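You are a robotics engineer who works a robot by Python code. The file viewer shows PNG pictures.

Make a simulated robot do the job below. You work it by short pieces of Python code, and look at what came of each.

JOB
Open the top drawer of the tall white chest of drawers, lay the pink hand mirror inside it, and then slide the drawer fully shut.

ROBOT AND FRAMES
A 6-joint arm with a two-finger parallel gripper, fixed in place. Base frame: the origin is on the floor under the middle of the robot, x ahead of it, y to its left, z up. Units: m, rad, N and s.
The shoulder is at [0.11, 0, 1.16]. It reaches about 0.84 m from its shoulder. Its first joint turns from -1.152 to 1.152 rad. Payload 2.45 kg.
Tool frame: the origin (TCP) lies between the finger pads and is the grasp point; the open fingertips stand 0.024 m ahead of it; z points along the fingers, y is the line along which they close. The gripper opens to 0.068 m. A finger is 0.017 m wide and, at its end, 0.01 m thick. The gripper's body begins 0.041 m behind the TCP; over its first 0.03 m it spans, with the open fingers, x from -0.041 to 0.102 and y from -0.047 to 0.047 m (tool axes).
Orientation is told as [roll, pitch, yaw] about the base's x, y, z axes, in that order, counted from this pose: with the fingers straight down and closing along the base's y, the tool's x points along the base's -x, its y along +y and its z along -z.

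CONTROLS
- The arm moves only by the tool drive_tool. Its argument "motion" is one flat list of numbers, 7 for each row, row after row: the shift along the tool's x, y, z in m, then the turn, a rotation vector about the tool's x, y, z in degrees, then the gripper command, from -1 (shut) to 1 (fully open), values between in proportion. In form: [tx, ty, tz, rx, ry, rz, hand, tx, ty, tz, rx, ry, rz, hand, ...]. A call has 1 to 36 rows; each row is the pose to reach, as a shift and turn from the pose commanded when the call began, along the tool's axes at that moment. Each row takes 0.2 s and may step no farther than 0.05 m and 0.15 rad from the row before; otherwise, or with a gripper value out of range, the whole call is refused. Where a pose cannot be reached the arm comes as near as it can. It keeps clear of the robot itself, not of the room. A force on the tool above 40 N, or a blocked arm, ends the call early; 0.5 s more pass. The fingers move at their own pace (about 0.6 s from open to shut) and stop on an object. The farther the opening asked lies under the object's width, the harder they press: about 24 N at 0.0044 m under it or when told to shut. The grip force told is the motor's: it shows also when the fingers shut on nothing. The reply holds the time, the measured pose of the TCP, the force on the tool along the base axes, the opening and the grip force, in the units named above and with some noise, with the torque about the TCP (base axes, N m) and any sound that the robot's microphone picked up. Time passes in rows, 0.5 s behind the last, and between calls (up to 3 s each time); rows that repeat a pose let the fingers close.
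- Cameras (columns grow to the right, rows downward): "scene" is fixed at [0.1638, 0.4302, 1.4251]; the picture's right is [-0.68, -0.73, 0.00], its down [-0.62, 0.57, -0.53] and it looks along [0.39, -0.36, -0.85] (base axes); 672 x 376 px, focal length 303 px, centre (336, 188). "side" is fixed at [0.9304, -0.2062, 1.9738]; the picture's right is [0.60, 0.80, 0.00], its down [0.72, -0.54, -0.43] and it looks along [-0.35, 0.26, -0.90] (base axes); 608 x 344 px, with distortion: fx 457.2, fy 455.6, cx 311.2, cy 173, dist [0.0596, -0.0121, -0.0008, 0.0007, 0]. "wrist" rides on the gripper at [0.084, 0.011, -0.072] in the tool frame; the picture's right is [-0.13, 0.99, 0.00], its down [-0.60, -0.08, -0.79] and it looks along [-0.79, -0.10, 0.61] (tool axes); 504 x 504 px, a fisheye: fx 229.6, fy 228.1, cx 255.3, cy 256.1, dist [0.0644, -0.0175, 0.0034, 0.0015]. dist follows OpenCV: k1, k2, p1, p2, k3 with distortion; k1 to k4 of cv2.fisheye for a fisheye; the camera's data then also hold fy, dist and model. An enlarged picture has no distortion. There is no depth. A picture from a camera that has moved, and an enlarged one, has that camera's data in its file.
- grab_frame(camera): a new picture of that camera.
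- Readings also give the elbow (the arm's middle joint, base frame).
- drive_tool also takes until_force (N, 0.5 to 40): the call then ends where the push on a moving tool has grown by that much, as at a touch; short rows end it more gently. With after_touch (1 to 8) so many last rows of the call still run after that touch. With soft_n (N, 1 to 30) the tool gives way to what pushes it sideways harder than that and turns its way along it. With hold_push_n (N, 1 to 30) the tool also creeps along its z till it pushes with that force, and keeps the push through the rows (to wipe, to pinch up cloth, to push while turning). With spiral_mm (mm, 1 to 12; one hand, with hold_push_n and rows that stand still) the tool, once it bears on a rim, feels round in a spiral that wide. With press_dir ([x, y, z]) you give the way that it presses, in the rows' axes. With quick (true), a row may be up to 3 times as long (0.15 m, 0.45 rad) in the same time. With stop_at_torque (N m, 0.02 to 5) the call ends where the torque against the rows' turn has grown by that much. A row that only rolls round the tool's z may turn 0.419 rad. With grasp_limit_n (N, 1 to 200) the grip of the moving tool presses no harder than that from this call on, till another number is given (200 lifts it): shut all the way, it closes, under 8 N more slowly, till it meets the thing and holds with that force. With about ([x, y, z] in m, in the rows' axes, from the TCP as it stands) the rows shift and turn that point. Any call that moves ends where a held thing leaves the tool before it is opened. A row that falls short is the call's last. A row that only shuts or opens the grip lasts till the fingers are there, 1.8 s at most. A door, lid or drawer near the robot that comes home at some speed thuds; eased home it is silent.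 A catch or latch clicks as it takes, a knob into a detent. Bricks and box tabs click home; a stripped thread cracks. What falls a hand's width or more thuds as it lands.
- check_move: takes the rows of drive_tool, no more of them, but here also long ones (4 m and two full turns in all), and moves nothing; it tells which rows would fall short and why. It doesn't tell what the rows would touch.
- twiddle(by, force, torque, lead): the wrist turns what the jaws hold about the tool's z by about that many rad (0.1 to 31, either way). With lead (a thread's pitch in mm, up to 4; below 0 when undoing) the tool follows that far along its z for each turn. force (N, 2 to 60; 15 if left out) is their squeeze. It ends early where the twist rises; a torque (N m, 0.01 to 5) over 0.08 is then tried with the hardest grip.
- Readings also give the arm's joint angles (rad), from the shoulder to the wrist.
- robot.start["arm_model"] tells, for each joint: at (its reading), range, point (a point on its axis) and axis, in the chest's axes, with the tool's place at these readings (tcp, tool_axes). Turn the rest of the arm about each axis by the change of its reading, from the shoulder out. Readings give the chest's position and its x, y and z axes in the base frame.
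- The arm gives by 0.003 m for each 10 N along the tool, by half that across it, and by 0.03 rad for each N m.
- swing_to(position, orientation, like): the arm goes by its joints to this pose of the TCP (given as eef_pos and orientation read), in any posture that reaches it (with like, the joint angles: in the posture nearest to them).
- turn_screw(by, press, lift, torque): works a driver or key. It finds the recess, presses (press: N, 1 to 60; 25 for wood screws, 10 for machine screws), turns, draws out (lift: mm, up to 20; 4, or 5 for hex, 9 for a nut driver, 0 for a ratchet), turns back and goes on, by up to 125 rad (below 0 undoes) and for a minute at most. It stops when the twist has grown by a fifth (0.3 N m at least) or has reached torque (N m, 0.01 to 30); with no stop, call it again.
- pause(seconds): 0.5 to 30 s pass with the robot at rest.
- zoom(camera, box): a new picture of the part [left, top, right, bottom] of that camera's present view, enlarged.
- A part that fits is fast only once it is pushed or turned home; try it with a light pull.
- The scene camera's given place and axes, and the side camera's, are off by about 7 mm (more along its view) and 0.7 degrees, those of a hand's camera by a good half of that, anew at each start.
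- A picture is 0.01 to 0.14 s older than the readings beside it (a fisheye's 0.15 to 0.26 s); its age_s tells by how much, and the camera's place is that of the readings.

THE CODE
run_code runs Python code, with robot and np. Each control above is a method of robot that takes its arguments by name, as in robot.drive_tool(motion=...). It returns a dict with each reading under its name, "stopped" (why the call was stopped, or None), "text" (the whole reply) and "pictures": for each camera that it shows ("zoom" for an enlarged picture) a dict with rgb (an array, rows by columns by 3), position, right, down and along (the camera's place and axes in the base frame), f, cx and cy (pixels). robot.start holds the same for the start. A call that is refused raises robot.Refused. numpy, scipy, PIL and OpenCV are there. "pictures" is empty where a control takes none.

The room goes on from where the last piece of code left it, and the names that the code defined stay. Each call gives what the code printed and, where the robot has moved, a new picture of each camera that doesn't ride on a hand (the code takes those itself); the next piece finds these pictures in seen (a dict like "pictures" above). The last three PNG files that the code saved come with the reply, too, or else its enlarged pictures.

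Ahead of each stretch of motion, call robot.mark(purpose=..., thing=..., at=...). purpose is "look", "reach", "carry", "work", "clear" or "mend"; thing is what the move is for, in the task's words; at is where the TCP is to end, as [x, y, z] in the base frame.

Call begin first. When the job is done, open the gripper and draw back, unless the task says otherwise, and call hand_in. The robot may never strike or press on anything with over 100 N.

Request:
begin()

```text
The code runs in /workdir/runs/start0.
t: 0.0
eef_pos: [0.4051, 0.1711, 1.0409]
orientation: [0.0, 0.001, -0.001]
wrist_force: [0.0, -0.6, 0.3]
wrist_torque: [0.01, -0.01, -0.02]
width: 0.0678
grasp_force: 0.2
joint angles: [-0.525, 0.227, 0.0, 2.218, 0.0, 0.696, 0.525]
elbow: [0.1963, 0.0513, 1.4609]
chest position: [0.1099, -0.001, 1.1596]
chest axes: [[1.0, 0.0, 0.0], [0.0, 1.0, 0.0], [0.0, 0.0, 1.0]]
at 0 s; pictures: scene, side
```

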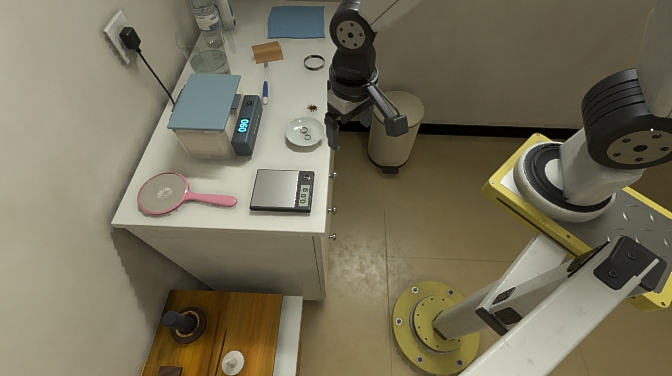

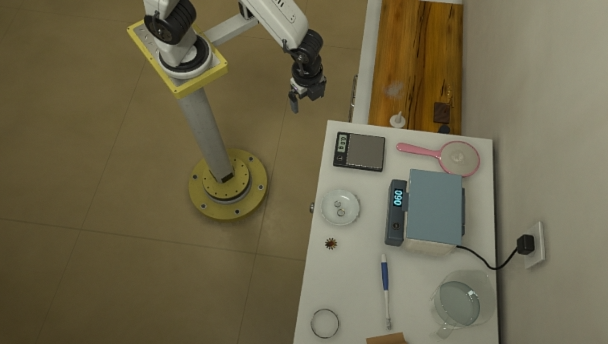

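```python
import cv2
from PIL import Image
print(robot.start.keys())
print(robot.start['arm_model'])
for k,v in robot.start['pictures'].items():
    print(k,{a:b for a,b in v.items() if a!='rgb'})
def save(p,name,scale=1):
    im=Image.fromarray(np.asarray(p['rgb']).astype(np.uint8))
    if scale!=1: im=im.resize((int(im.width*scale),int(im.height*scale)),Image.LANCZOS)
    im.save(name)
save(robot.start['pictures']['scene'],'scene.png',2)
save(robot.start['pictures']['side'],'side.png',2)
w=robot.grab_frame(camera='wrist')
print(w['text'])
save(w['pictures']['wrist'],'wrist.png',2)
print({a:b for a,b in w['pictures']['wrist'].items() if a!='rgb'})
```

```text
dict_keys(['stopped', 'text', 't', 'eef_pos', 'orientation', 'wrist_force', 'wrist_torque', 'width', 'grasp_force', 'joint angles', 'elbow', 'chest position', 'chest axes', 'pictures', 'arm_model'])
{'at': [-0.52569, 0.22742, 0.0, 2.21796, 0.00017, 0.69604, 0.52552], 'range': [[-1.11701, 1.11701], [-0.31416, 2.70526], [0.0, 0.0], [0.03491, 2.56563], [-2.86234, 2.86234], [-2.00713, 2.00713], [-3.00197, 3.00197]], 'point': [[0.0, 0.0, -0.118], [0.0, 0.0, 0.0], [0.0185, 0.0108, 0.0926], [0.0859, 0.0499, 0.3022], [0.1659, 0.0962, 0.2363], [0.2953, 0.1714, 0.0572], [0.2953, 0.1714, -0.0088]], 'axis': [[0.0, 0.0, -1.0], [-0.5019, 0.8649, 0.0], [0.0, 0.0, 0.0], [-0.5019, 0.8649, 0.0], [0.5547, 0.3218, -0.7673], [-0.5018, 0.865, 0.0001], [0.0, 0.0001, -1.0]], 'slides': [False, False, False, False, False, False, False], 'tcp': [0.2953, 0.1714, -0.1198], 'tool_axes': [[-1.0, -0.0001, 0.0], [-0.0001, 1.0, 0.0001], [0.0, 0.0001, -1.0]]}
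scene {'position': array([0.1638, 0.4302, 1.4251]), 'right': array([-0.6787, -0.7345,  0.    ]), 'down': array([-0.6222,  0.5749, -0.5313]), 'along': array([ 0.3902, -0.3606, -0.8472]), 'f': 302.6, 'cx': 336.0, 'cy': 188.0, 'age_s': 0.037}
wrist {'position': array([0.3209, 0.181 , 1.1128]), 'right': array([ 1.317e-01,  9.913e-01, -4.000e-04]), 'down': array([ 0.6037, -0.0798,  0.7932]), 'along': array([ 0.7863, -0.1047, -0.6089]), 'f': 229.6, 'cx': 255.3, 'cy': 256.1, 'fy': 228.1, 'dist': array([ 0.0644, -0.0175,  0.0034,  0.0015]), 'model': 'fisheye', 'age_s': 0.221}
side {'position': array([ 0.9304, -0.2062,  1.9738]), 'right': array([0.5972, 0.8021, 0.    ]), 'down': array([ 0.7228, -0.5381, -0.4336]), 'along': array([-0.3478,  0.2589, -0.9011]), 'f': 457.2, 'cx': 311.2, 'cy': 173.0, 'fy': 455.6, 'dist': array([ 0.0596, -0.0121, -0.0008,  0.0007,  0.    ]), 'model': 'radial', 'age_s': 0.026}
taken
{'position': array([0.3209, 0.181 , 1.1128]), 'right': array([ 1.317e-01,  9.913e-01, -4.000e-04]), 'down': array([ 0.6037, -0.0798,  0.7932]), 'along': array([ 0.7863, -0.1047, -0.6089]), 'f': 229.6, 'cx': 255.3, 'cy': 256.1, 'fy': 228.1, 'dist': array([ 0.0644, -0.0175,  0.0034,  0.0015]), 'model': 'fisheye', 'age_s': 0.221}
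at 0 s; pictures: scene.png, side.png, wrist.png
```

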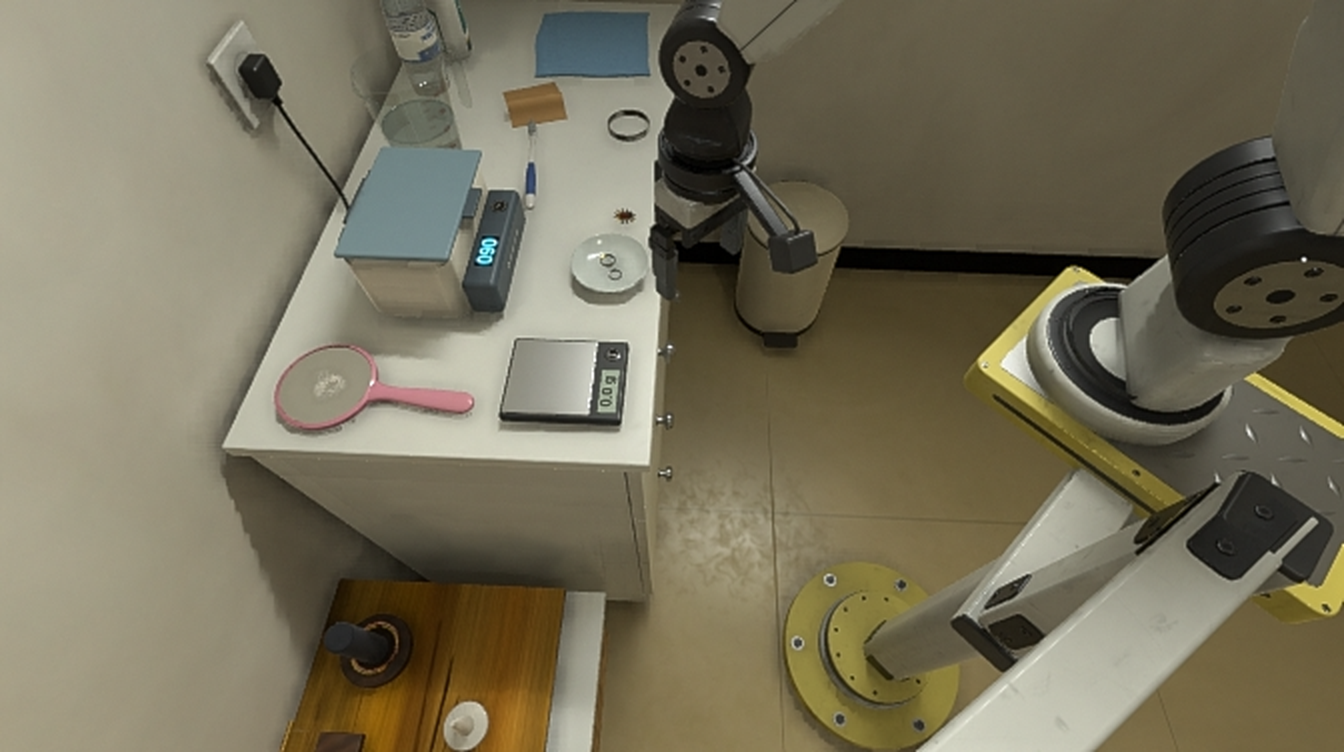

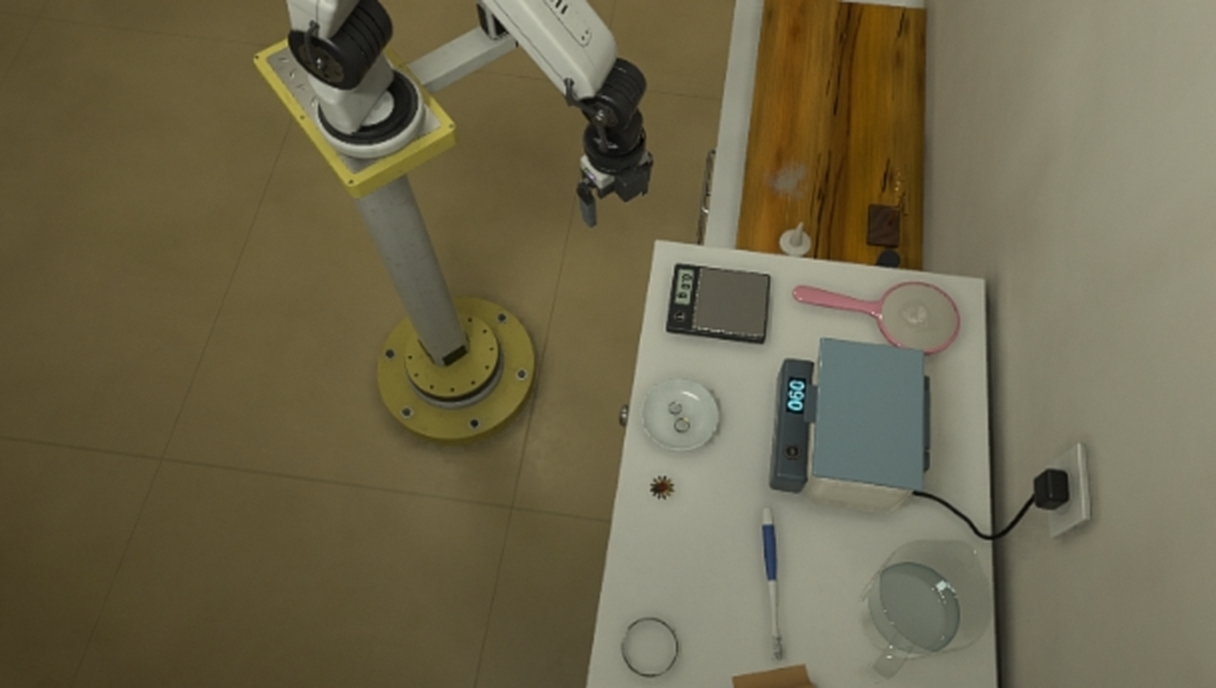

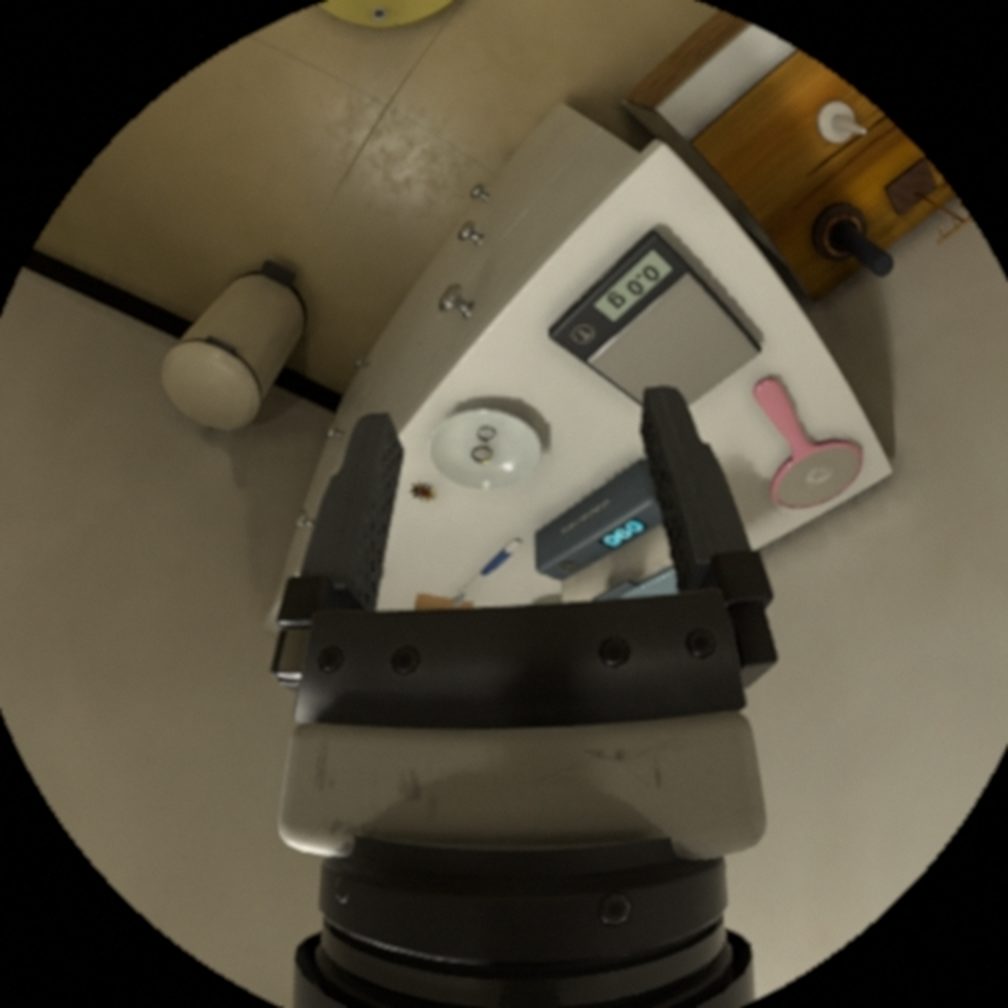

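```python
Z={}
def zoom(cam,box,name=None):
    r=robot.zoom(camera=cam,box=list(box))
    p=r['pictures']['zoom']
    if name:
        Z[name]=p; save(p,name+'.png')
    print(name,p['rgb'].shape,{a:b for a,b in p.items() if a!='rgb'})
    return p
zoom('wrist',[120,40,340,320],'w1')
zoom('scene',[270,60,400,320],'s1')
zoom('wrist',[190,80,270,170],'w2')
```

```text
w1 (504, 504, 3) {'position': array([0.3209, 0.181 , 1.1128]), 'right': array([ 1.317e-01,  9.913e-01, -4.000e-04]), 'down': array([ 0.6037, -0.0798,  0.7932]), 'along': array([ 0.7863, -0.1047, -0.6089]), 'f': 277.4, 'cx': 307.8, 'cy': 415.6, 'age_s': 0.221}
s1 (376, 672, 3) {'position': array([0.1638, 0.4302, 1.4251]), 'right': array([-0.6787, -0.7345,  0.    ]), 'down': array([-0.6222,  0.5749, -0.5313]), 'along': array([ 0.3902, -0.3606, -0.8472]), 'f': 437.6, 'cx': 337.4, 'cy': 185.1, 'age_s': 0.037}
w2 (504, 504, 3) {'position': array([0.3209, 0.181 , 1.1128]), 'right': array([ 1.317e-01,  9.913e-01, -4.000e-04]), 'down': array([ 0.6037, -0.0798,  0.7932]), 'along': array([ 0.7863, -0.1047, -0.6089]), 'f': 894.5, 'cx': 374.8, 'cy': 855.3, 'age_s': 0.221}
at 0 s; pictures: w1.png, s1.png, w2.png
```

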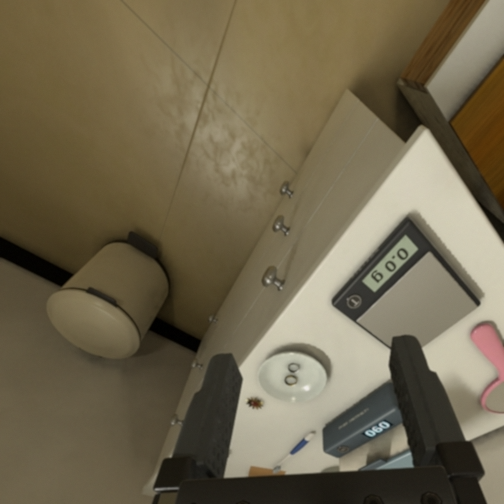

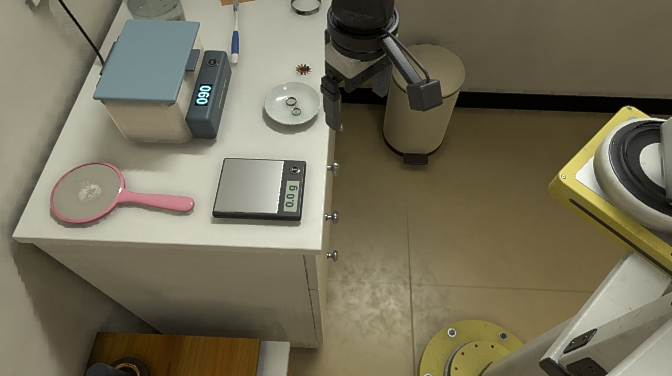

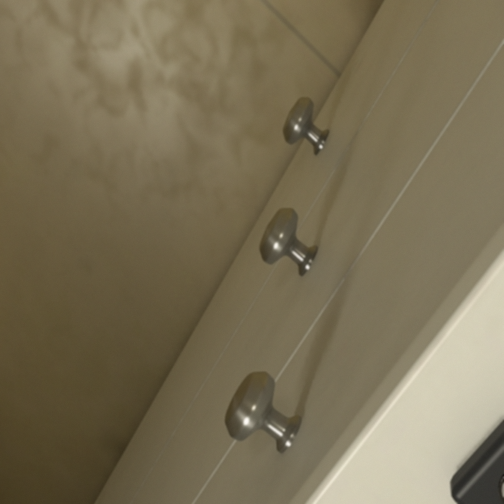

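```python
zoom('scene',[300,150,380,250],'s2')
zoom('side',[285,190,345,224],'d1')
zoom('wrist',[130,150,230,330],'w3')
```

```text
s2 (376, 672, 3) {'position': array([0.1638, 0.4302, 1.4251]), 'right': array([-0.6787, -0.7345,  0.    ]), 'down': array([-0.6222,  0.5749, -0.5313]), 'along': array([ 0.3902, -0.3606, -0.8472]), 'f': 1137.8, 'cx': 321.0, 'cy': 142.9, 'age_s': 0.037}
d1 (346, 608, 3) {'position': array([ 0.9304, -0.2062,  1.9738]), 'right': array([0.5972, 0.8021, 0.    ]), 'down': array([ 0.7228, -0.5381, -0.4336]), 'along': array([-0.3478,  0.2589, -0.9011]), 'f': 4632.1, 'cx': 265.3, 'cy': -172.7, 'age_s': 0.026}
w3 (504, 504, 3) {'position': array([0.3209, 0.181 , 1.1128]), 'right': array([ 1.317e-01,  9.913e-01, -4.000e-04]), 'down': array([ 0.6037, -0.0798,  0.7932]), 'along': array([ 0.7863, -0.1047, -0.6089]), 'f': 554.6, 'cx': 459.3, 'cy': 301.3, 'age_s': 0.221}
at 0 s; pictures: s2.png, d1.png, w3.png
```

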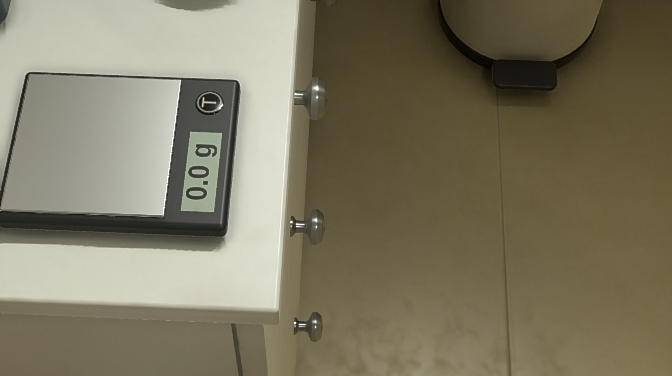

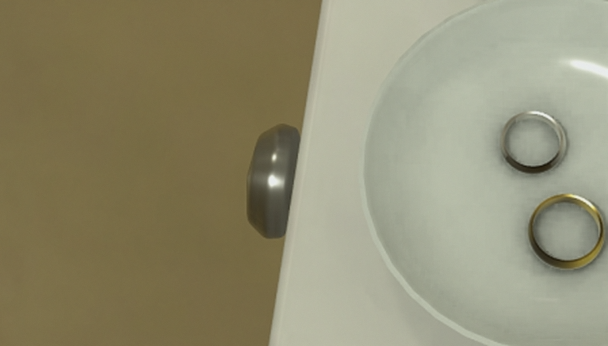

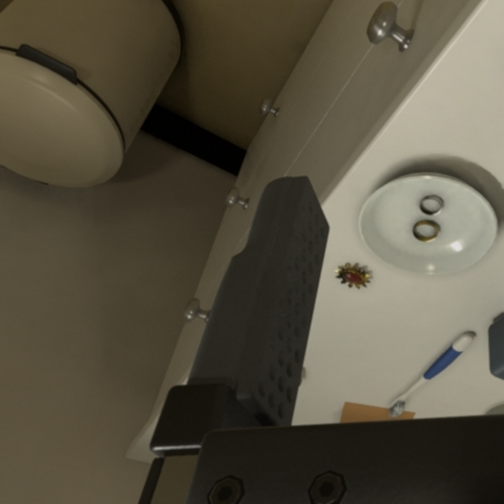

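```python
zoom('scene',[105,155,255,240],'s3')
zoom('side',[385,125,505,193],'d2')
zoom('wrist',[360,170,460,270],'w4')
```

```text
s3 (376, 672, 3) {'position': array([0.1638, 0.4302, 1.4251]), 'right': array([-0.6787, -0.7345,  0.    ]), 'down': array([-0.6222,  0.5749, -0.5313]), 'along': array([ 0.3902, -0.3606, -0.8472]), 'f': 1338.6, 'cx': 1026.1, 'cy': 146.0, 'age_s': 0.037}
d2 (346, 608, 3) {'position': array([ 0.9304, -0.2062,  1.9738]), 'right': array([0.5972, 0.8021, 0.    ]), 'down': array([ 0.7228, -0.5381, -0.4336]), 'along': array([-0.3478,  0.2589, -0.9011]), 'f': 2322.9, 'cx': -370.0, 'cy': 243.7, 'age_s': 0.026}
w4 (504, 504, 3) {'position': array([0.3209, 0.181 , 1.1128]), 'right': array([ 1.317e-01,  9.913e-01, -4.000e-04]), 'down': array([ 0.6037, -0.0798,  0.7932]), 'along': array([ 0.7863, -0.1047, -0.6089]), 'f': 680.2, 'cx': -329.5, 'cy': 401.1, 'age_s': 0.221}
at 0 s; pictures: s3.png, d2.png, w4.png
```

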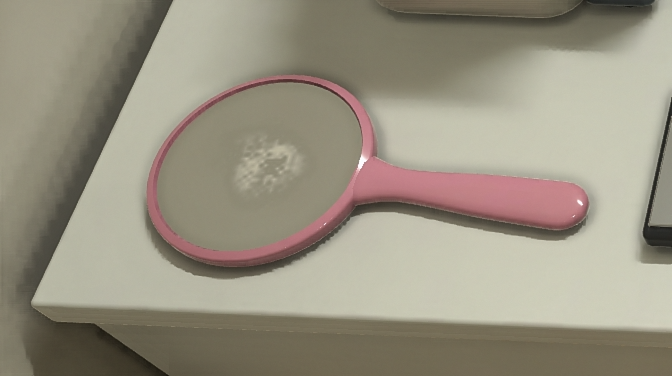

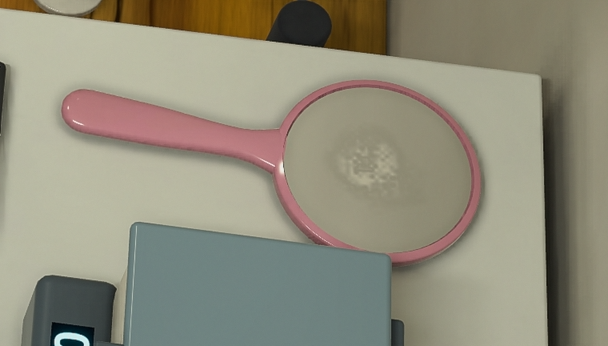

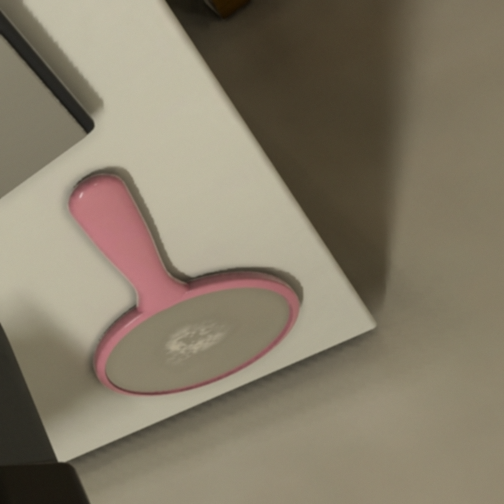

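```python
zoom('scene',[225,160,345,240],'s4')
zoom('side',[300,112,420,180],'d3')
zoom('wrist',[265,60,395,210],'w5')
```

```text
s4 (376, 672, 3) {'position': array([0.1638, 0.4302, 1.4251]), 'right': array([-0.6787, -0.7345,  0.    ]), 'down': array([-0.6222,  0.5749, -0.5313]), 'along': array([ 0.3902, -0.3606, -0.8472]), 'f': 1422.2, 'cx': 575.7, 'cy': 131.6, 'age_s': 0.037}
d3 (346, 608, 3) {'position': array([ 0.9304, -0.2062,  1.9738]), 'right': array([0.5972, 0.8021, 0.    ]), 'down': array([ 0.7228, -0.5381, -0.4336]), 'along': array([-0.3478,  0.2589, -0.9011]), 'f': 2317.4, 'cx': 57.6, 'cy': 309.7, 'age_s': 0.026}
w5 (504, 504, 3) {'position': array([0.3209, 0.181 , 1.1128]), 'right': array([ 1.317e-01,  9.913e-01, -4.000e-04]), 'down': array([ 0.6037, -0.0798,  0.7932]), 'along': array([ 0.7863, -0.1047, -0.6089]), 'f': 471.0, 'cx': 29.2, 'cy': 600.0, 'age_s': 0.221}
at 0 s; pictures: s4.png, d3.png, w5.png
```

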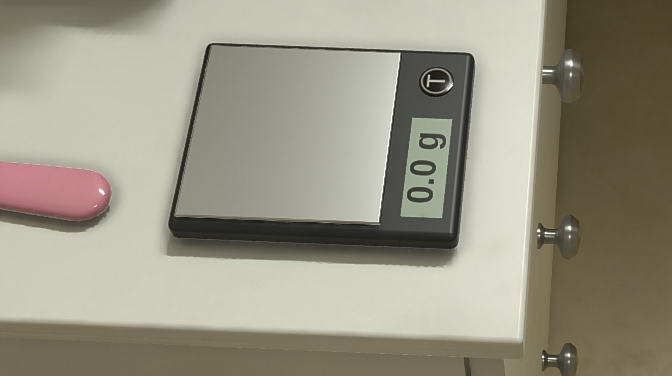

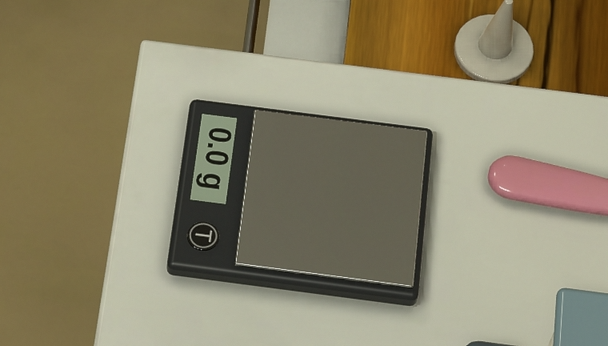

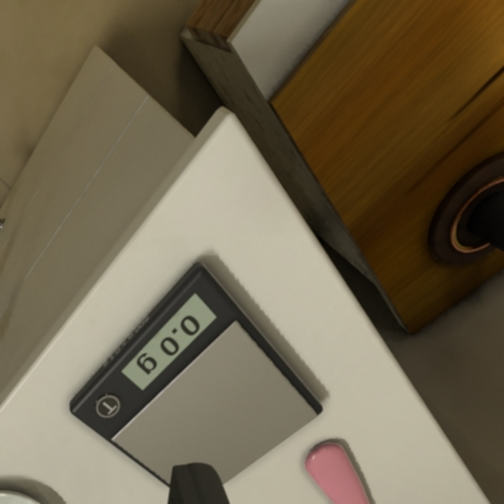

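```python
zoom('scene',[250,85,370,160],'s5')
zoom('side',[300,190,420,270],'d4')
zoom('side',[260,60,360,120],'d5')
```

```text
s5 (376, 672, 3) {'position': array([0.1638, 0.4302, 1.4251]), 'right': array([-0.6787, -0.7345,  0.    ]), 'down': array([-0.6222,  0.5749, -0.5313]), 'along': array([ 0.3902, -0.3606, -0.8472]), 'f': 1517.0, 'cx': 466.3, 'cy': 516.4, 'age_s': 0.037}
d4 (346, 608, 3) {'position': array([ 0.9304, -0.2062,  1.9738]), 'right': array([0.5972, 0.8021, 0.    ]), 'down': array([ 0.7228, -0.5381, -0.4336]), 'along': array([-0.3478,  0.2589, -0.9011]), 'f': 1972.1, 'cx': 94.3, 'cy': -73.4, 'age_s': 0.026}
d5 (346, 608, 3) {'position': array([ 0.9304, -0.2062,  1.9738]), 'right': array([0.5972, 0.8021, 0.    ]), 'down': array([ 0.7228, -0.5381, -0.4336]), 'along': array([-0.3478,  0.2589, -0.9011]), 'f': 2640.0, 'cx': 310.9, 'cy': 651.7, 'age_s': 0.026}
at 0 s; pictures: s5.png, d4.png, d5.png
```

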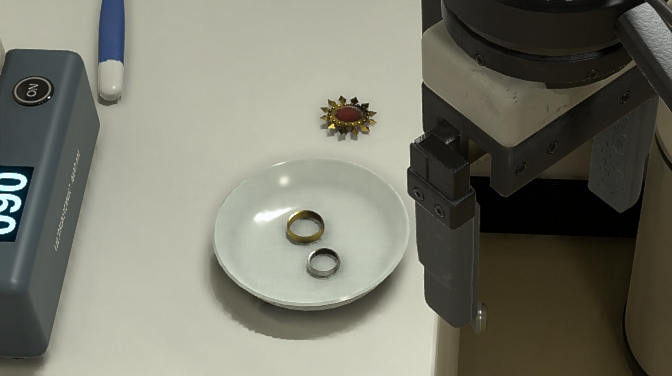

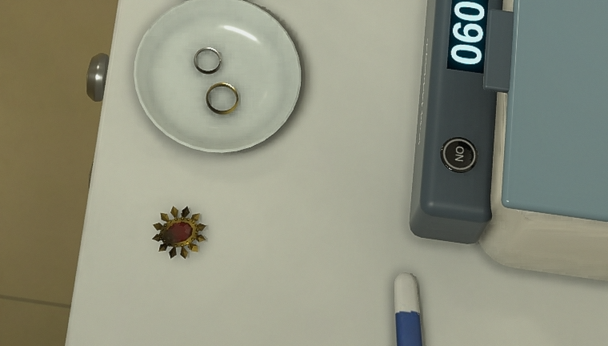

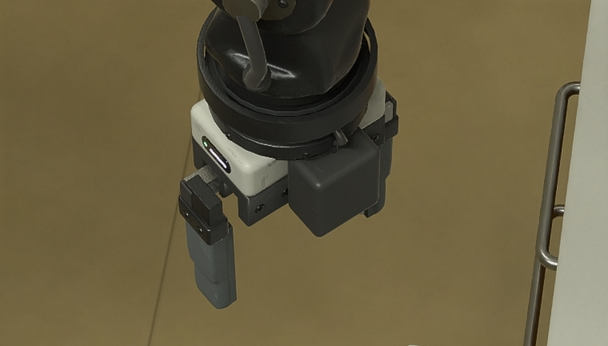

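```python
from scipy.spatial.transform import Rotation as Rot
from scipy.optimize import least_squares
np.set_printoptions(precision=4,suppress=True,linewidth=160)
def camray(p,u,v):
    fy=p.get('fy',p['f'])
    if 'model' in p and p['model']=='fisheye':
        K=np.array([[p['f'],0,p['cx']],[0,fy,p['cy']],[0,0,1.]])
        xd,yd=(u-p['cx'])/p['f'],(v-p['cy'])/fy
        td=np.hypot(xd,yd);k=p['dist'];t=td
        for _ in range(30): t=td/(1+k[0]*t**2+k[1]*t**4+k[2]*t**6+k[3]*t**8)
        d=np.array([xd/td*np.sin(t),yd/td*np.sin(t),np.cos(t)])
    elif 'dist' in p:
        K=np.array([[p['f'],0,p['cx']],[0,fy,p['cy']],[0,0,1.]])
        x=cv2.undistortPoints(np.array([[[u,v]]],float),K,np.array(p['dist'])).ravel()
        d=np.array([x[0],x[1],1])
    else: d=np.array([(u-p['cx'])/p['f'],(v-p['cy'])/fy,1])
    return d/np.linalg.norm(d)
def camR(p): return np.array([p['right'],p['down'],p['along']]).T
COR={'s':np.zeros(6),'d':np.zeros(6),'w':np.zeros(6)}
def pose(name,cor=None):
    cor=cor or COR
    p=Z[name];c=cor[name[0]];R=camR(p)
    return p['position']+R@c[:3], R@Rot.from_rotvec(c[3:]).as_matrix()
def ray(name,u,v,cor=None):
    o,R=pose(name,cor); return o,R@camray(Z[name],u,v)
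def tri(obs,cor=None):
    A=np.zeros((3,3));b=np.zeros(3);rs=[]
    for n,u,v in obs:
        o,d=ray(n,u,v,cor);M=np.eye(3)-np.outer(d,d);A+=M;b+=M@o;rs.append((o,M))
    X=np.linalg.solve(A,b)
    return X,np.array([np.linalg.norm(M@(X-o)) for o,M in rs])
def onz(name,u,v,z):
    o,d=ray(name,u,v);return o+d*(z-o[2])/d[2]
def proj(name,X):
    o,R=pose(name);p=Z[name];c=R.T@(np.array(X)-o)
    return np.array([p['cx']+p['f']*c[0]/c[2],p['cy']+p['f']*c[1]/c[2]])
OBS={
'cf':[('s4',520,340),('d3',141,41),('w5',227,108)],
'cb':[('s3',32,303),('d2',541,75),('w4',376,325)],
'T':[('s4',435.5,80),('d3',203,235),('w5',107,406)],
'p1':[('s4',380,223),('d3',255,110),('w5',236,321)],
'p2':[('s4',400,52),('d3',236,264),('w5',112,440)],
'p3':[('s4',175,216),('d3',427,130),('w5',316,414)],
'p4':[('s4',212,45),('d3',413,286)],
'gold':[('s5',305,226),('d4',223,98),('w3',427,230)],
'silv':[('s5',323,262),('d4',207,60),('w3',432,204)],
'bro':[('s5',348,115),('d4',179,233),('w3',353,276)],
'on':[('s5',33,90),('d4',459,154)],
'k1':[('s2',316,98),('d1',274,181),('w2',250,405)],
'k2':[('s2',315,226),('w2',279,236)],
'k3':[('s2',316,326),('w2',298,120)],
'tb':[('s5',111,62),('d4',407,313),('w3',457,349)],
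}
for k,o in OBS.items(): print(k,*tri(o))
def BA():
    keys=list(OBS)
    x0=np.concatenate([np.zeros(18)]+[tri(OBS[k])[0] for k in keys])
    def f(x):
        cor={'s':x[0:6],'d':x[6:12],'w':x[12:18]};P={k:x[18+3*i:21+3*i] for i,k in enumerate(keys)}
        r=[]
        for c,s in (('s',1),('d',1),('w',.55)):
            r+=list(cor[c][:3]/(np.array([.004,.004,.006])*s))+list(cor[c][3:]/(np.radians(.45)*s))
        for k in keys:
            for n,u,v in OBS[k]:
                o,d=ray(n,u,v,cor);e=P[k]-o;dist=np.linalg.norm(e)
                r+=list(np.cross(d,e)/max(0.0004,dist*1.2/Z[n]['f']))
        r.append((P['cf'][2]-P['cb'][2])/.001)
        for k in('p2','p3','p4'): r.append((P[k][2]-P['p1'][2])/.0005)
        for k in('k2','k3'): r+=list((P[k][:2]-P['k1'][:2])/.0005)
        return np.array(r)
    s=least_squares(f,x0);x=s.x
    C=np.linalg.inv(s.jac.T@s.jac);sd=np.sqrt(np.diag(C))
    COR.update({'s':x[0:6],'d':x[6:12],'w':x[12:18]})
    P={k:x[18+3*i:21+3*i] for i,k in enumerate(keys)}
    print('cost',s.cost,COR)
    for i,k in enumerate(keys): print(k,P[k],sd[18+3*i:21+3*i],tri(OBS[k])[1])
    return P
P=BA()
```

```text
cf [0.3716 0.2668 0.8172] [0.0059 0.0032 0.0084]
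cb [0.7105 0.6039 0.8084] [0.0085 0.009  0.0113]
T [0.4996 0.2111 0.8311] [0.0074 0.0035 0.009 ]
p1 [0.4551 0.2827 0.8336] [0.0059 0.0042 0.008 ]
p2 [0.5249 0.2141 0.8316] [0.0073 0.0036 0.0088]
p3 [0.5241 0.3515 0.8303] [0.0072 0.0065 0.01  ]
p4 [0.5965 0.2822 0.8404] [0.0014 0.0014]
gold [0.6266 0.1164 0.8172] [0.0095 0.0033 0.0101]
silv [0.6007 0.1248 0.8171] [0.0093 0.0026 0.0099]
bro [0.6783 0.0423 0.8123] [0.0099 0.003  0.0104]
on [0.7534 0.1885 0.8837] [0.001 0.001]
k1 [0.5273 0.0945 0.6876] [0.0085 0.0022 0.0098]
k2 [0.5137 0.1033 0.5119] [0.0092 0.0092]
k3 [0.5114 0.1041 0.2904] [0.0096 0.0096]
tb [0.7996 0.1179 0.817 ] [0.0101 0.0049 0.0112]
cost 12.282284313026516 {'s': array([-0.0005,  0.0046, -0.0031, -0.0135,  0.0058, -0.0025]), 'd': array([-0.0009,  0.0016,  0.0029, -0.0065, -0.0017,  0.0048]), 'w': array([-0.0005,  0.0013,  0.0004, -0.0024,  0.0025, -0.    ])}
cf [0.3709 0.269  0.7949] [0.0026 0.0022 0.0038] [0.0011 0.0002 0.0012]
cb [0.7136 0.6092 0.7953] [0.0037 0.0037 0.0038] [0.0004 0.0003 0.0005]
T [0.5019 0.2107 0.8143] [0.0028 0.0022 0.0036] [0.0002 0.0001 0.0002]
p1 [0.4565 0.2844 0.8153] [0.0027 0.0023 0.0036] [0.0009 0.0005 0.0009]
p2 [0.5274 0.2137 0.8153] [0.0028 0.0022 0.0036] [0.0005 0.0001 0.0005]
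p3 [0.5262 0.3544 0.8152] [0.0028 0.0025 0.0036] [0.0002 0.0007 0.0008]
p4 [0.5968 0.2832 0.8153] [0.003  0.0024 0.0036] [0.0004 0.0004]
gold [0.6296 0.114  0.8036] [0.0031 0.0024 0.0037] [0.0005 0.0002 0.0006]
silv [0.6037 0.1225 0.8029] [0.003  0.0023 0.0037] [0.0003 0.0006 0.0006]
bro [0.6813 0.0391 0.7994] [0.0033 0.0025 0.0038] [0.0001 0.0001 0.0001]
on [0.7556 0.1878 0.8606] [0.0034 0.0025 0.0035] [0.0001 0.0001]
k1 [0.5293 0.091  0.6663] [0.003  0.0025 0.0046] [0.0002 0.0003 0.0001]
k2 [0.5293 0.0912 0.4422] [0.0031 0.0025 0.0069] [0.0002 0.0002]
k3 [0.5292 0.0909 0.1889] [0.0031 0.0025 0.0104] [0.0002 0.0002]
tb [0.8032 0.1164 0.8047] [0.0037 0.0026 0.0039] [0.0005 0.0004 0.0008]
at 0 s; pictures: none, as the robot has not moved
```

```python
zt=0.795
fe=[onz('d3',141,41,zt),onz('d3',95,345,zt),onz('d4',65,345,zt),onz('d1',322,0,zt),onz('d1',269,345,zt)]
Z['sfull']=robot.start['pictures']['scene'];Z['dfull']=robot.start['pictures']['side'];Z['wfull']=robot.start['pictures']['wrist']
fe.append(onz('dfull',293.2,343,zt))
fe=np.array(fe);print(fe)
d=fe[-1]-fe[0];print(np.degrees(np.arctan2(d[1],d[0])))
d=P['cb']-P['cf'];print(np.degrees(np.arctan2(d[1],d[0])))
print(onz('w3',126,458,zt), onz('s1',327,0,zt))
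ang=np.radians(45)
ein=np.array([np.cos(ang),np.sin(ang),0]); eal=np.array([np.sin(ang),-np.cos(ang),0]); ez=np.array([0,0,1.])
O=P['cf'].copy();O[2]=0
def toC(X): X=np.array(X)-O; return np.array([X@eal,X@ein,X@ez])
def frC(a,b,z): return O+a*eal+b*ein+z*ez
def onb(name,u,v,b):
    o,d=ray(name,u,v);return o+d*(b-(o-O)@ein)/(d@ein)
for k in P: print(k,toC(P[k]))
for uv in [(193,310),(233,197),(266,106)]: print(toC(onb('w3',*uv,toC(P['k1'])[1])))
print('cams',[toC(pose(n)[0]) for n in ('s1','d1','w1')])
print('base',toC([0,0,0]),'shoulder',toC([.11,0,1.16]))
zoom('wrist',[150,130,240,220],'w6')
zoom('wrist',[200,40,340,180],'w7')
for n in('w6','w7'):
    im=Z[n]['rgb'].astype(float); im=np.clip((im-70)*3.2,0,255).astype(np.uint8); Image.fromarray(im).resize((1008,1008),Image.LANCZOS).save(n+'.png')
```

```text
[[ 0.3711  0.2687  0.795 ]
 [ 0.5124  0.1269  0.795 ]
 [ 0.6939 -0.0572  0.795 ]
 [ 0.5341  0.1042  0.795 ]
 [ 0.6053  0.0324  0.795 ]
 [ 0.8193 -0.1835  0.795 ]]
-45.25793342393063
44.796660453388135
[ 1.0539 -0.4192  0.795 ] [ 0.8158 -0.1459  0.795 ]
cf [0.     0.     0.7949]
cb [0.0017 0.4829 0.7953]
T [0.1338 0.0514 0.8143]
p1 [0.0496 0.0714 0.8153]
p2 [0.1497 0.0716 0.8153]
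p3 [0.0494 0.1702 0.8152]
p4 [0.1497 0.1698 0.8153]
gold [0.2925 0.0733 0.8036]
silv [0.2681 0.061  0.8029]
bro [0.382  0.0569 0.7994]
on [0.3295 0.2146 0.8606]
k1 [ 0.2377 -0.0139  0.6663]
k2 [ 0.2377 -0.0137  0.4422]
k3 [ 0.2378 -0.014   0.1889]
tb [0.4136 0.1978 0.8047]
[ 0.7343 -0.0139  0.6617]
[ 0.744  -0.0139  0.4257]
[ 0.7438 -0.0139  0.1693]
cams [array([-0.266 , -0.0322,  1.4253]), array([0.7319, 0.0587, 1.9705]), array([ 0.0281, -0.0973,  1.1136])]
base [-0.0721 -0.4525  0.    ] shoulder [ 0.0057 -0.3747  1.16  ]
w6 (504, 504, 3) {'position': array([0.3209, 0.181 , 1.1128]), 'right': array([ 0.1317,  0.9913, -0.0004]), 'down': array([ 0.6037, -0.0798,  0.7932]), 'along': array([ 0.7863, -0.1047, -0.6089]), 'f': 1035.3, 'cx': 564.3, 'cy': 669.3, 'age_s': 0.221}
w7 (504, 504, 3) {'position': array([0.3209, 0.181 , 1.1128]), 'right': array([ 0.1317,  0.9913, -0.0004]), 'down': array([ 0.6037, -0.0798,  0.7932]), 'along': array([ 0.7863, -0.1047, -0.6089]), 'f': 497.6, 'cx': 203.2, 'cy': 675.1, 'age_s': 0.221}
at 0 s; pictures: w6.png, w7.png
```

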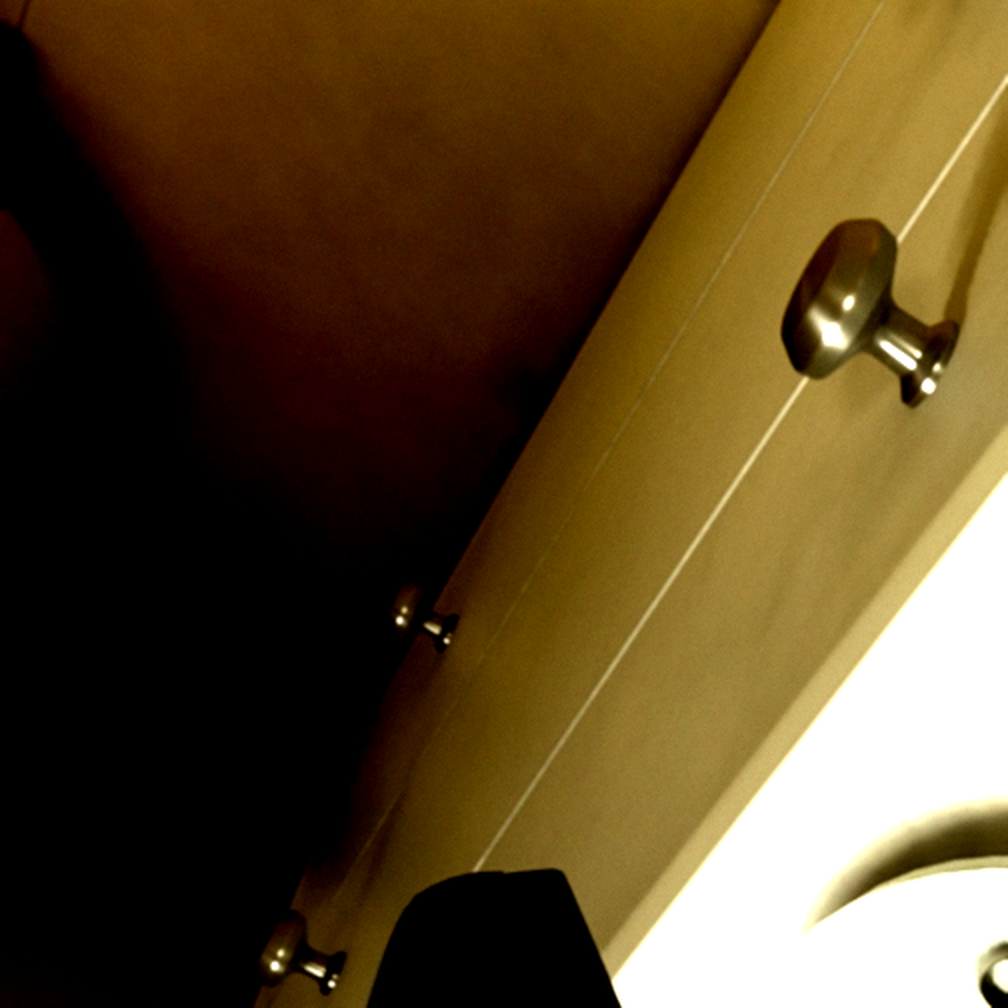

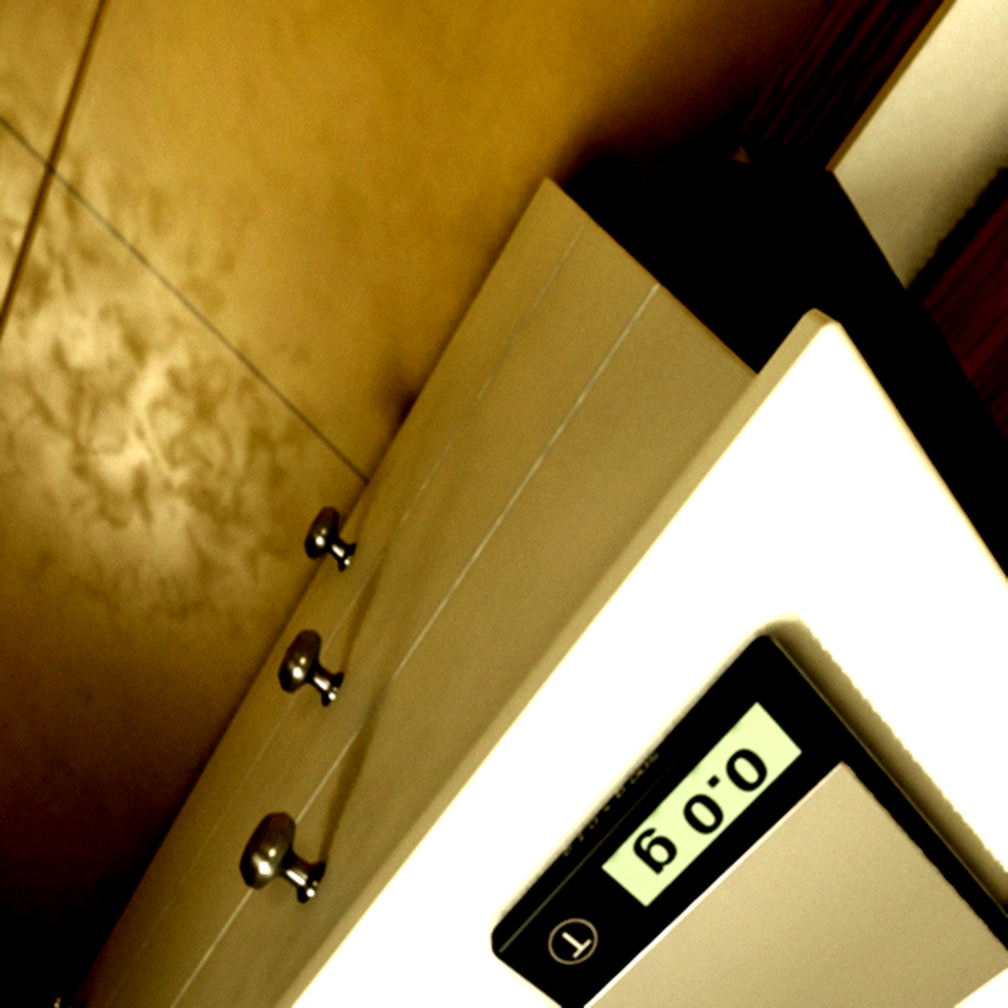

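```python
ang=np.radians(44.77)
ein=np.array([np.cos(ang),np.sin(ang),0]); eal=np.array([np.sin(ang),-np.cos(ang),0])
def ortho(name,z,ar,br,res=0.0005):
    A,B=np.meshgrid(np.arange(ar[0],ar[1],res),np.arange(br[0],br[1],res),indexing='ij')
    X=O+A[...,None]*eal+B[...,None]*ein+z*ez
    o,R=pose(name);p=Z[name];c=(X-o)@R
    u=p['cx']+p['f']*c[...,0]/c[...,2];v=p['cy']+p['f']*c[...,1]/c[...,2]
    im=cv2.remap(np.ascontiguousarray(p['rgb']).astype(np.uint8),u.astype(np.float32),v.astype(np.float32),cv2.INTER_CUBIC)
    ov=im.copy()
    for a in np.arange(np.ceil(ar[0]/.02)*.02,ar[1],.02):
        y=int(round((a-ar[0])/res));cv2.line(ov,(0,y),(im.shape[1],y),(0,0,255),1);cv2.putText(im,'%.2f'%a,(0,y-2),0,.35,(255,255,0))
    for b in np.arange(np.ceil(br[0]/.02)*.02,br[1],.02):
        x=int(round((b-br[0])/res));cv2.line(ov,(x,0),(x,im.shape[0]),(0,0,255),1);cv2.putText(im,'%.2f'%b,(x+1,10),0,.35,(255,255,0))
    return cv2.addWeighted(im,.8,ov,.2,0)
ims=[ortho(n,0.803,(0.0,0.15),(0.16,0.49),0.00035) for n in('s3','d2','w4')]
Image.fromarray(np.vstack(ims)).save('o.png')
# cleaner lid corners
print('lid',[ (toC(tri(o)[0]),tri(o)[1]) for o in ([('s1',176,105),('d2',133,223)],[('s1',94,98),('d2',391,255)])])
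# knob
for uv in [(283,124),(272,238),(247,180)]: print('knob',toC(onz('d1',*uv,0.666)))
for uv in [(262,372),(238,439),(226,412),(297,417),(282,451)]: print('knobw',toC(onz('w2',*uv,0.666)))
print(toC(tri([('s2',291,226),('w2',310,261)])[0]))
zoom('scene',[305,30,425,160],'s6')
zoom('side',[270,20,350,120],'d6')
```

```text
lid [(array([0.1853, 0.2357, 0.905 ]), array([0.0006, 0.0006])), (array([0.1881, 0.3636, 0.9112]), array([0.001, 0.001]))]
knob [ 0.2191 -0.013   0.666 ]
knob [ 0.2558 -0.011   0.666 ]
knob [ 0.2386 -0.0211  0.666 ]
knobw [ 0.2208 -0.0164  0.666 ]
knobw [ 0.2566 -0.0085  0.666 ]
knobw [ 0.2483 -0.0204  0.666 ]
knobw [0.2286 0.0091 0.666 ]
knobw [0.2481 0.0128 0.666 ]
[0.2375 0.0113 0.4408]
s6 (376, 672, 3) {'position': array([0.1638, 0.4302, 1.4251]), 'right': array([-0.6787, -0.7345,  0.    ]), 'down': array([-0.6222,  0.5749, -0.5313]), 'along': array([ 0.3902, -0.3606, -0.8472]), 'f': 875.2, 'cx': 252.1, 'cy': 457.0, 'age_s': 0.037}
d6 (346, 608, 3) {'position': array([ 0.9304, -0.2062,  1.9738]), 'right': array([0.5972, 0.8021, 0.    ]), 'down': array([ 0.7228, -0.5381, -0.4336]), 'along': array([-0.3478,  0.2589, -0.9011]), 'f': 1591.7, 'cx': 308.2, 'cy': 530.5, 'age_s': 0.026}
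at 0 s; pictures: o.png, s6.png, d6.png
```

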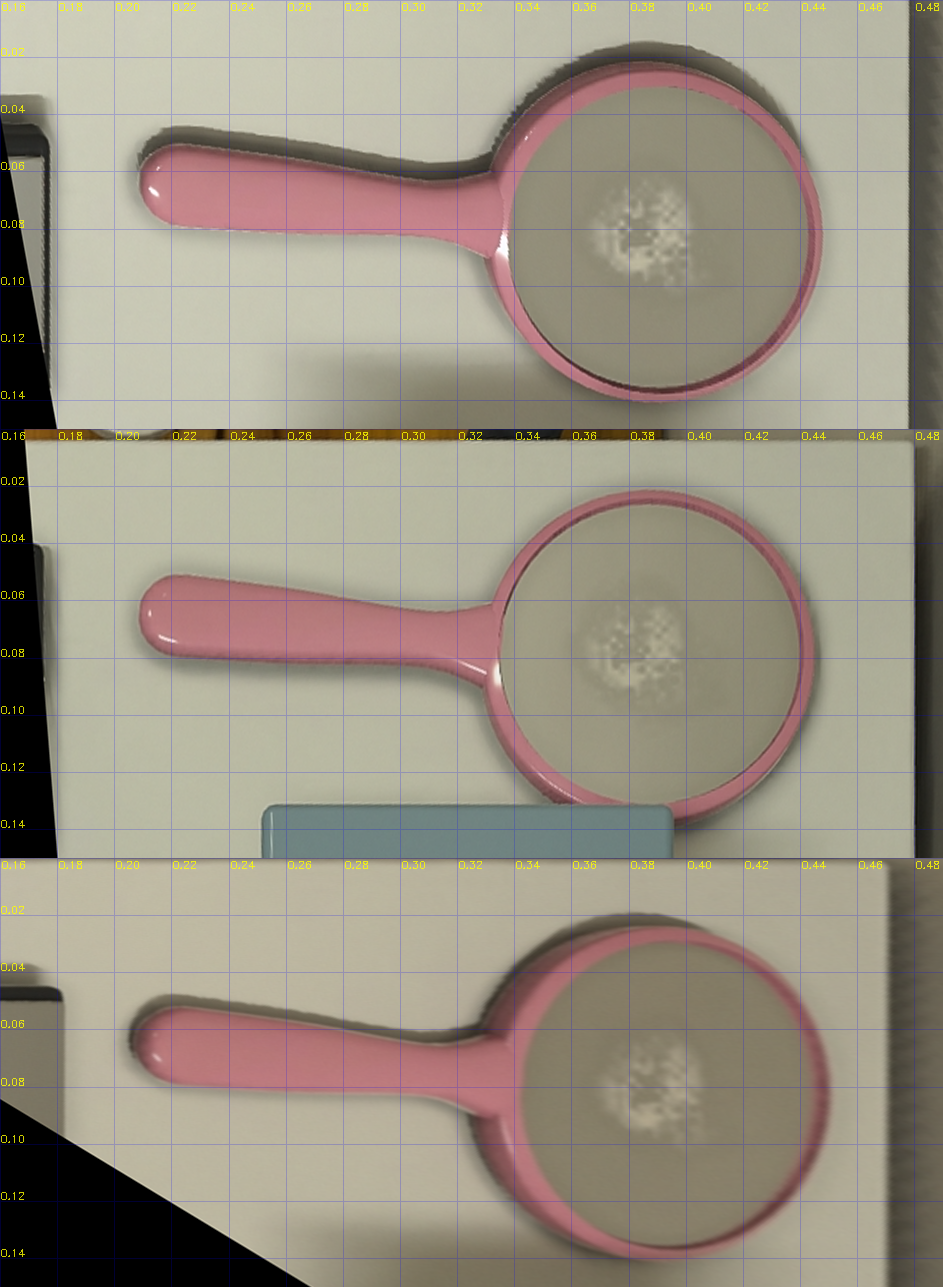

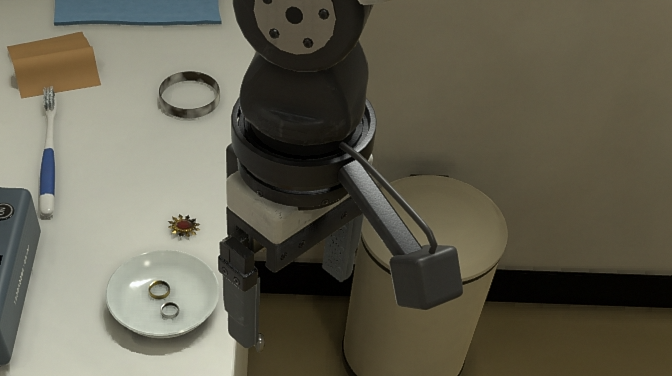

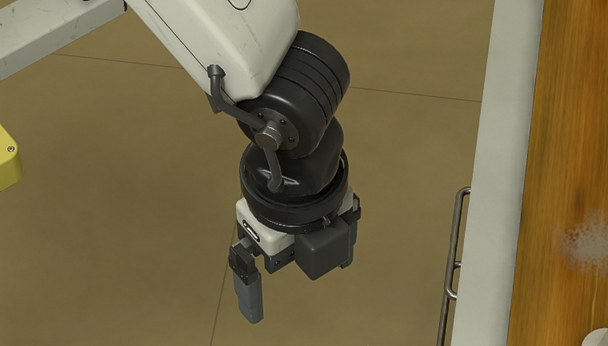

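```python
R0=np.diag([-1.,1,-1])
def Rof(o): return Rot.from_euler('xyz',o).as_matrix()@R0
def oriof(R): return Rot.from_matrix(R@R0.T).as_euler('xyz')
p0=np.array(robot.start['eef_pos']);Rs=Rof(robot.start['orientation'])
zoom('scene',[320,115,360,155],'s7');zoom('side',[280,85,330,117],'d7');zoom('wrist',[150,160,370,330],'w8')
for n in('s7','d7','w8'):
    im=cv2.resize(np.ascontiguousarray(Z[n]['rgb']).astype(np.uint8),None,fx=2,fy=2,interpolation=cv2.INTER_CUBIC)
    im=(255*(im/255.)**.6).astype(np.uint8)
    for sx in(-1,1):
        for y in(-.044,-.034,.034,.044):
            uv=proj(n,p0+Rs@np.array([sx*.0085,y,.024]))*2
            cv2.circle(im,(int(uv[0]),int(uv[1])),3,(255,0,0) if abs(y)<.04 else (0,255,0),-1)
    Image.fromarray(im).save(n+'.png')
```

```text
s7 (376, 672, 3) {'position': array([0.1638, 0.4302, 1.4251]), 'right': array([-0.6787, -0.7345,  0.    ]), 'down': array([-0.6222,  0.5749, -0.5313]), 'along': array([ 0.3902, -0.3606, -0.8472]), 'f': 2844.4, 'cx': 298.4, 'cy': 686.2, 'age_s': 0.037}
d7 (346, 608, 3) {'position': array([ 0.9304, -0.2062,  1.9738]), 'right': array([0.5972, 0.8021, 0.    ]), 'down': array([ 0.7228, -0.5381, -0.4336]), 'along': array([-0.3478,  0.2589, -0.9011]), 'f': 4942.6, 'cx': 371.0, 'cy': 951.8, 'age_s': 0.026}
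w8 (504, 504, 3) {'position': array([0.3209, 0.181 , 1.1128]), 'right': array([ 0.1317,  0.9913, -0.0004]), 'down': array([ 0.6037, -0.0798,  0.7932]), 'along': array([ 0.7863, -0.1047, -0.6089]), 'f': 466.1, 'cx': 239.5, 'cy': 279.5, 'age_s': 0.221}
at 0 s; pictures: s7.png, d7.png, w8.png
```

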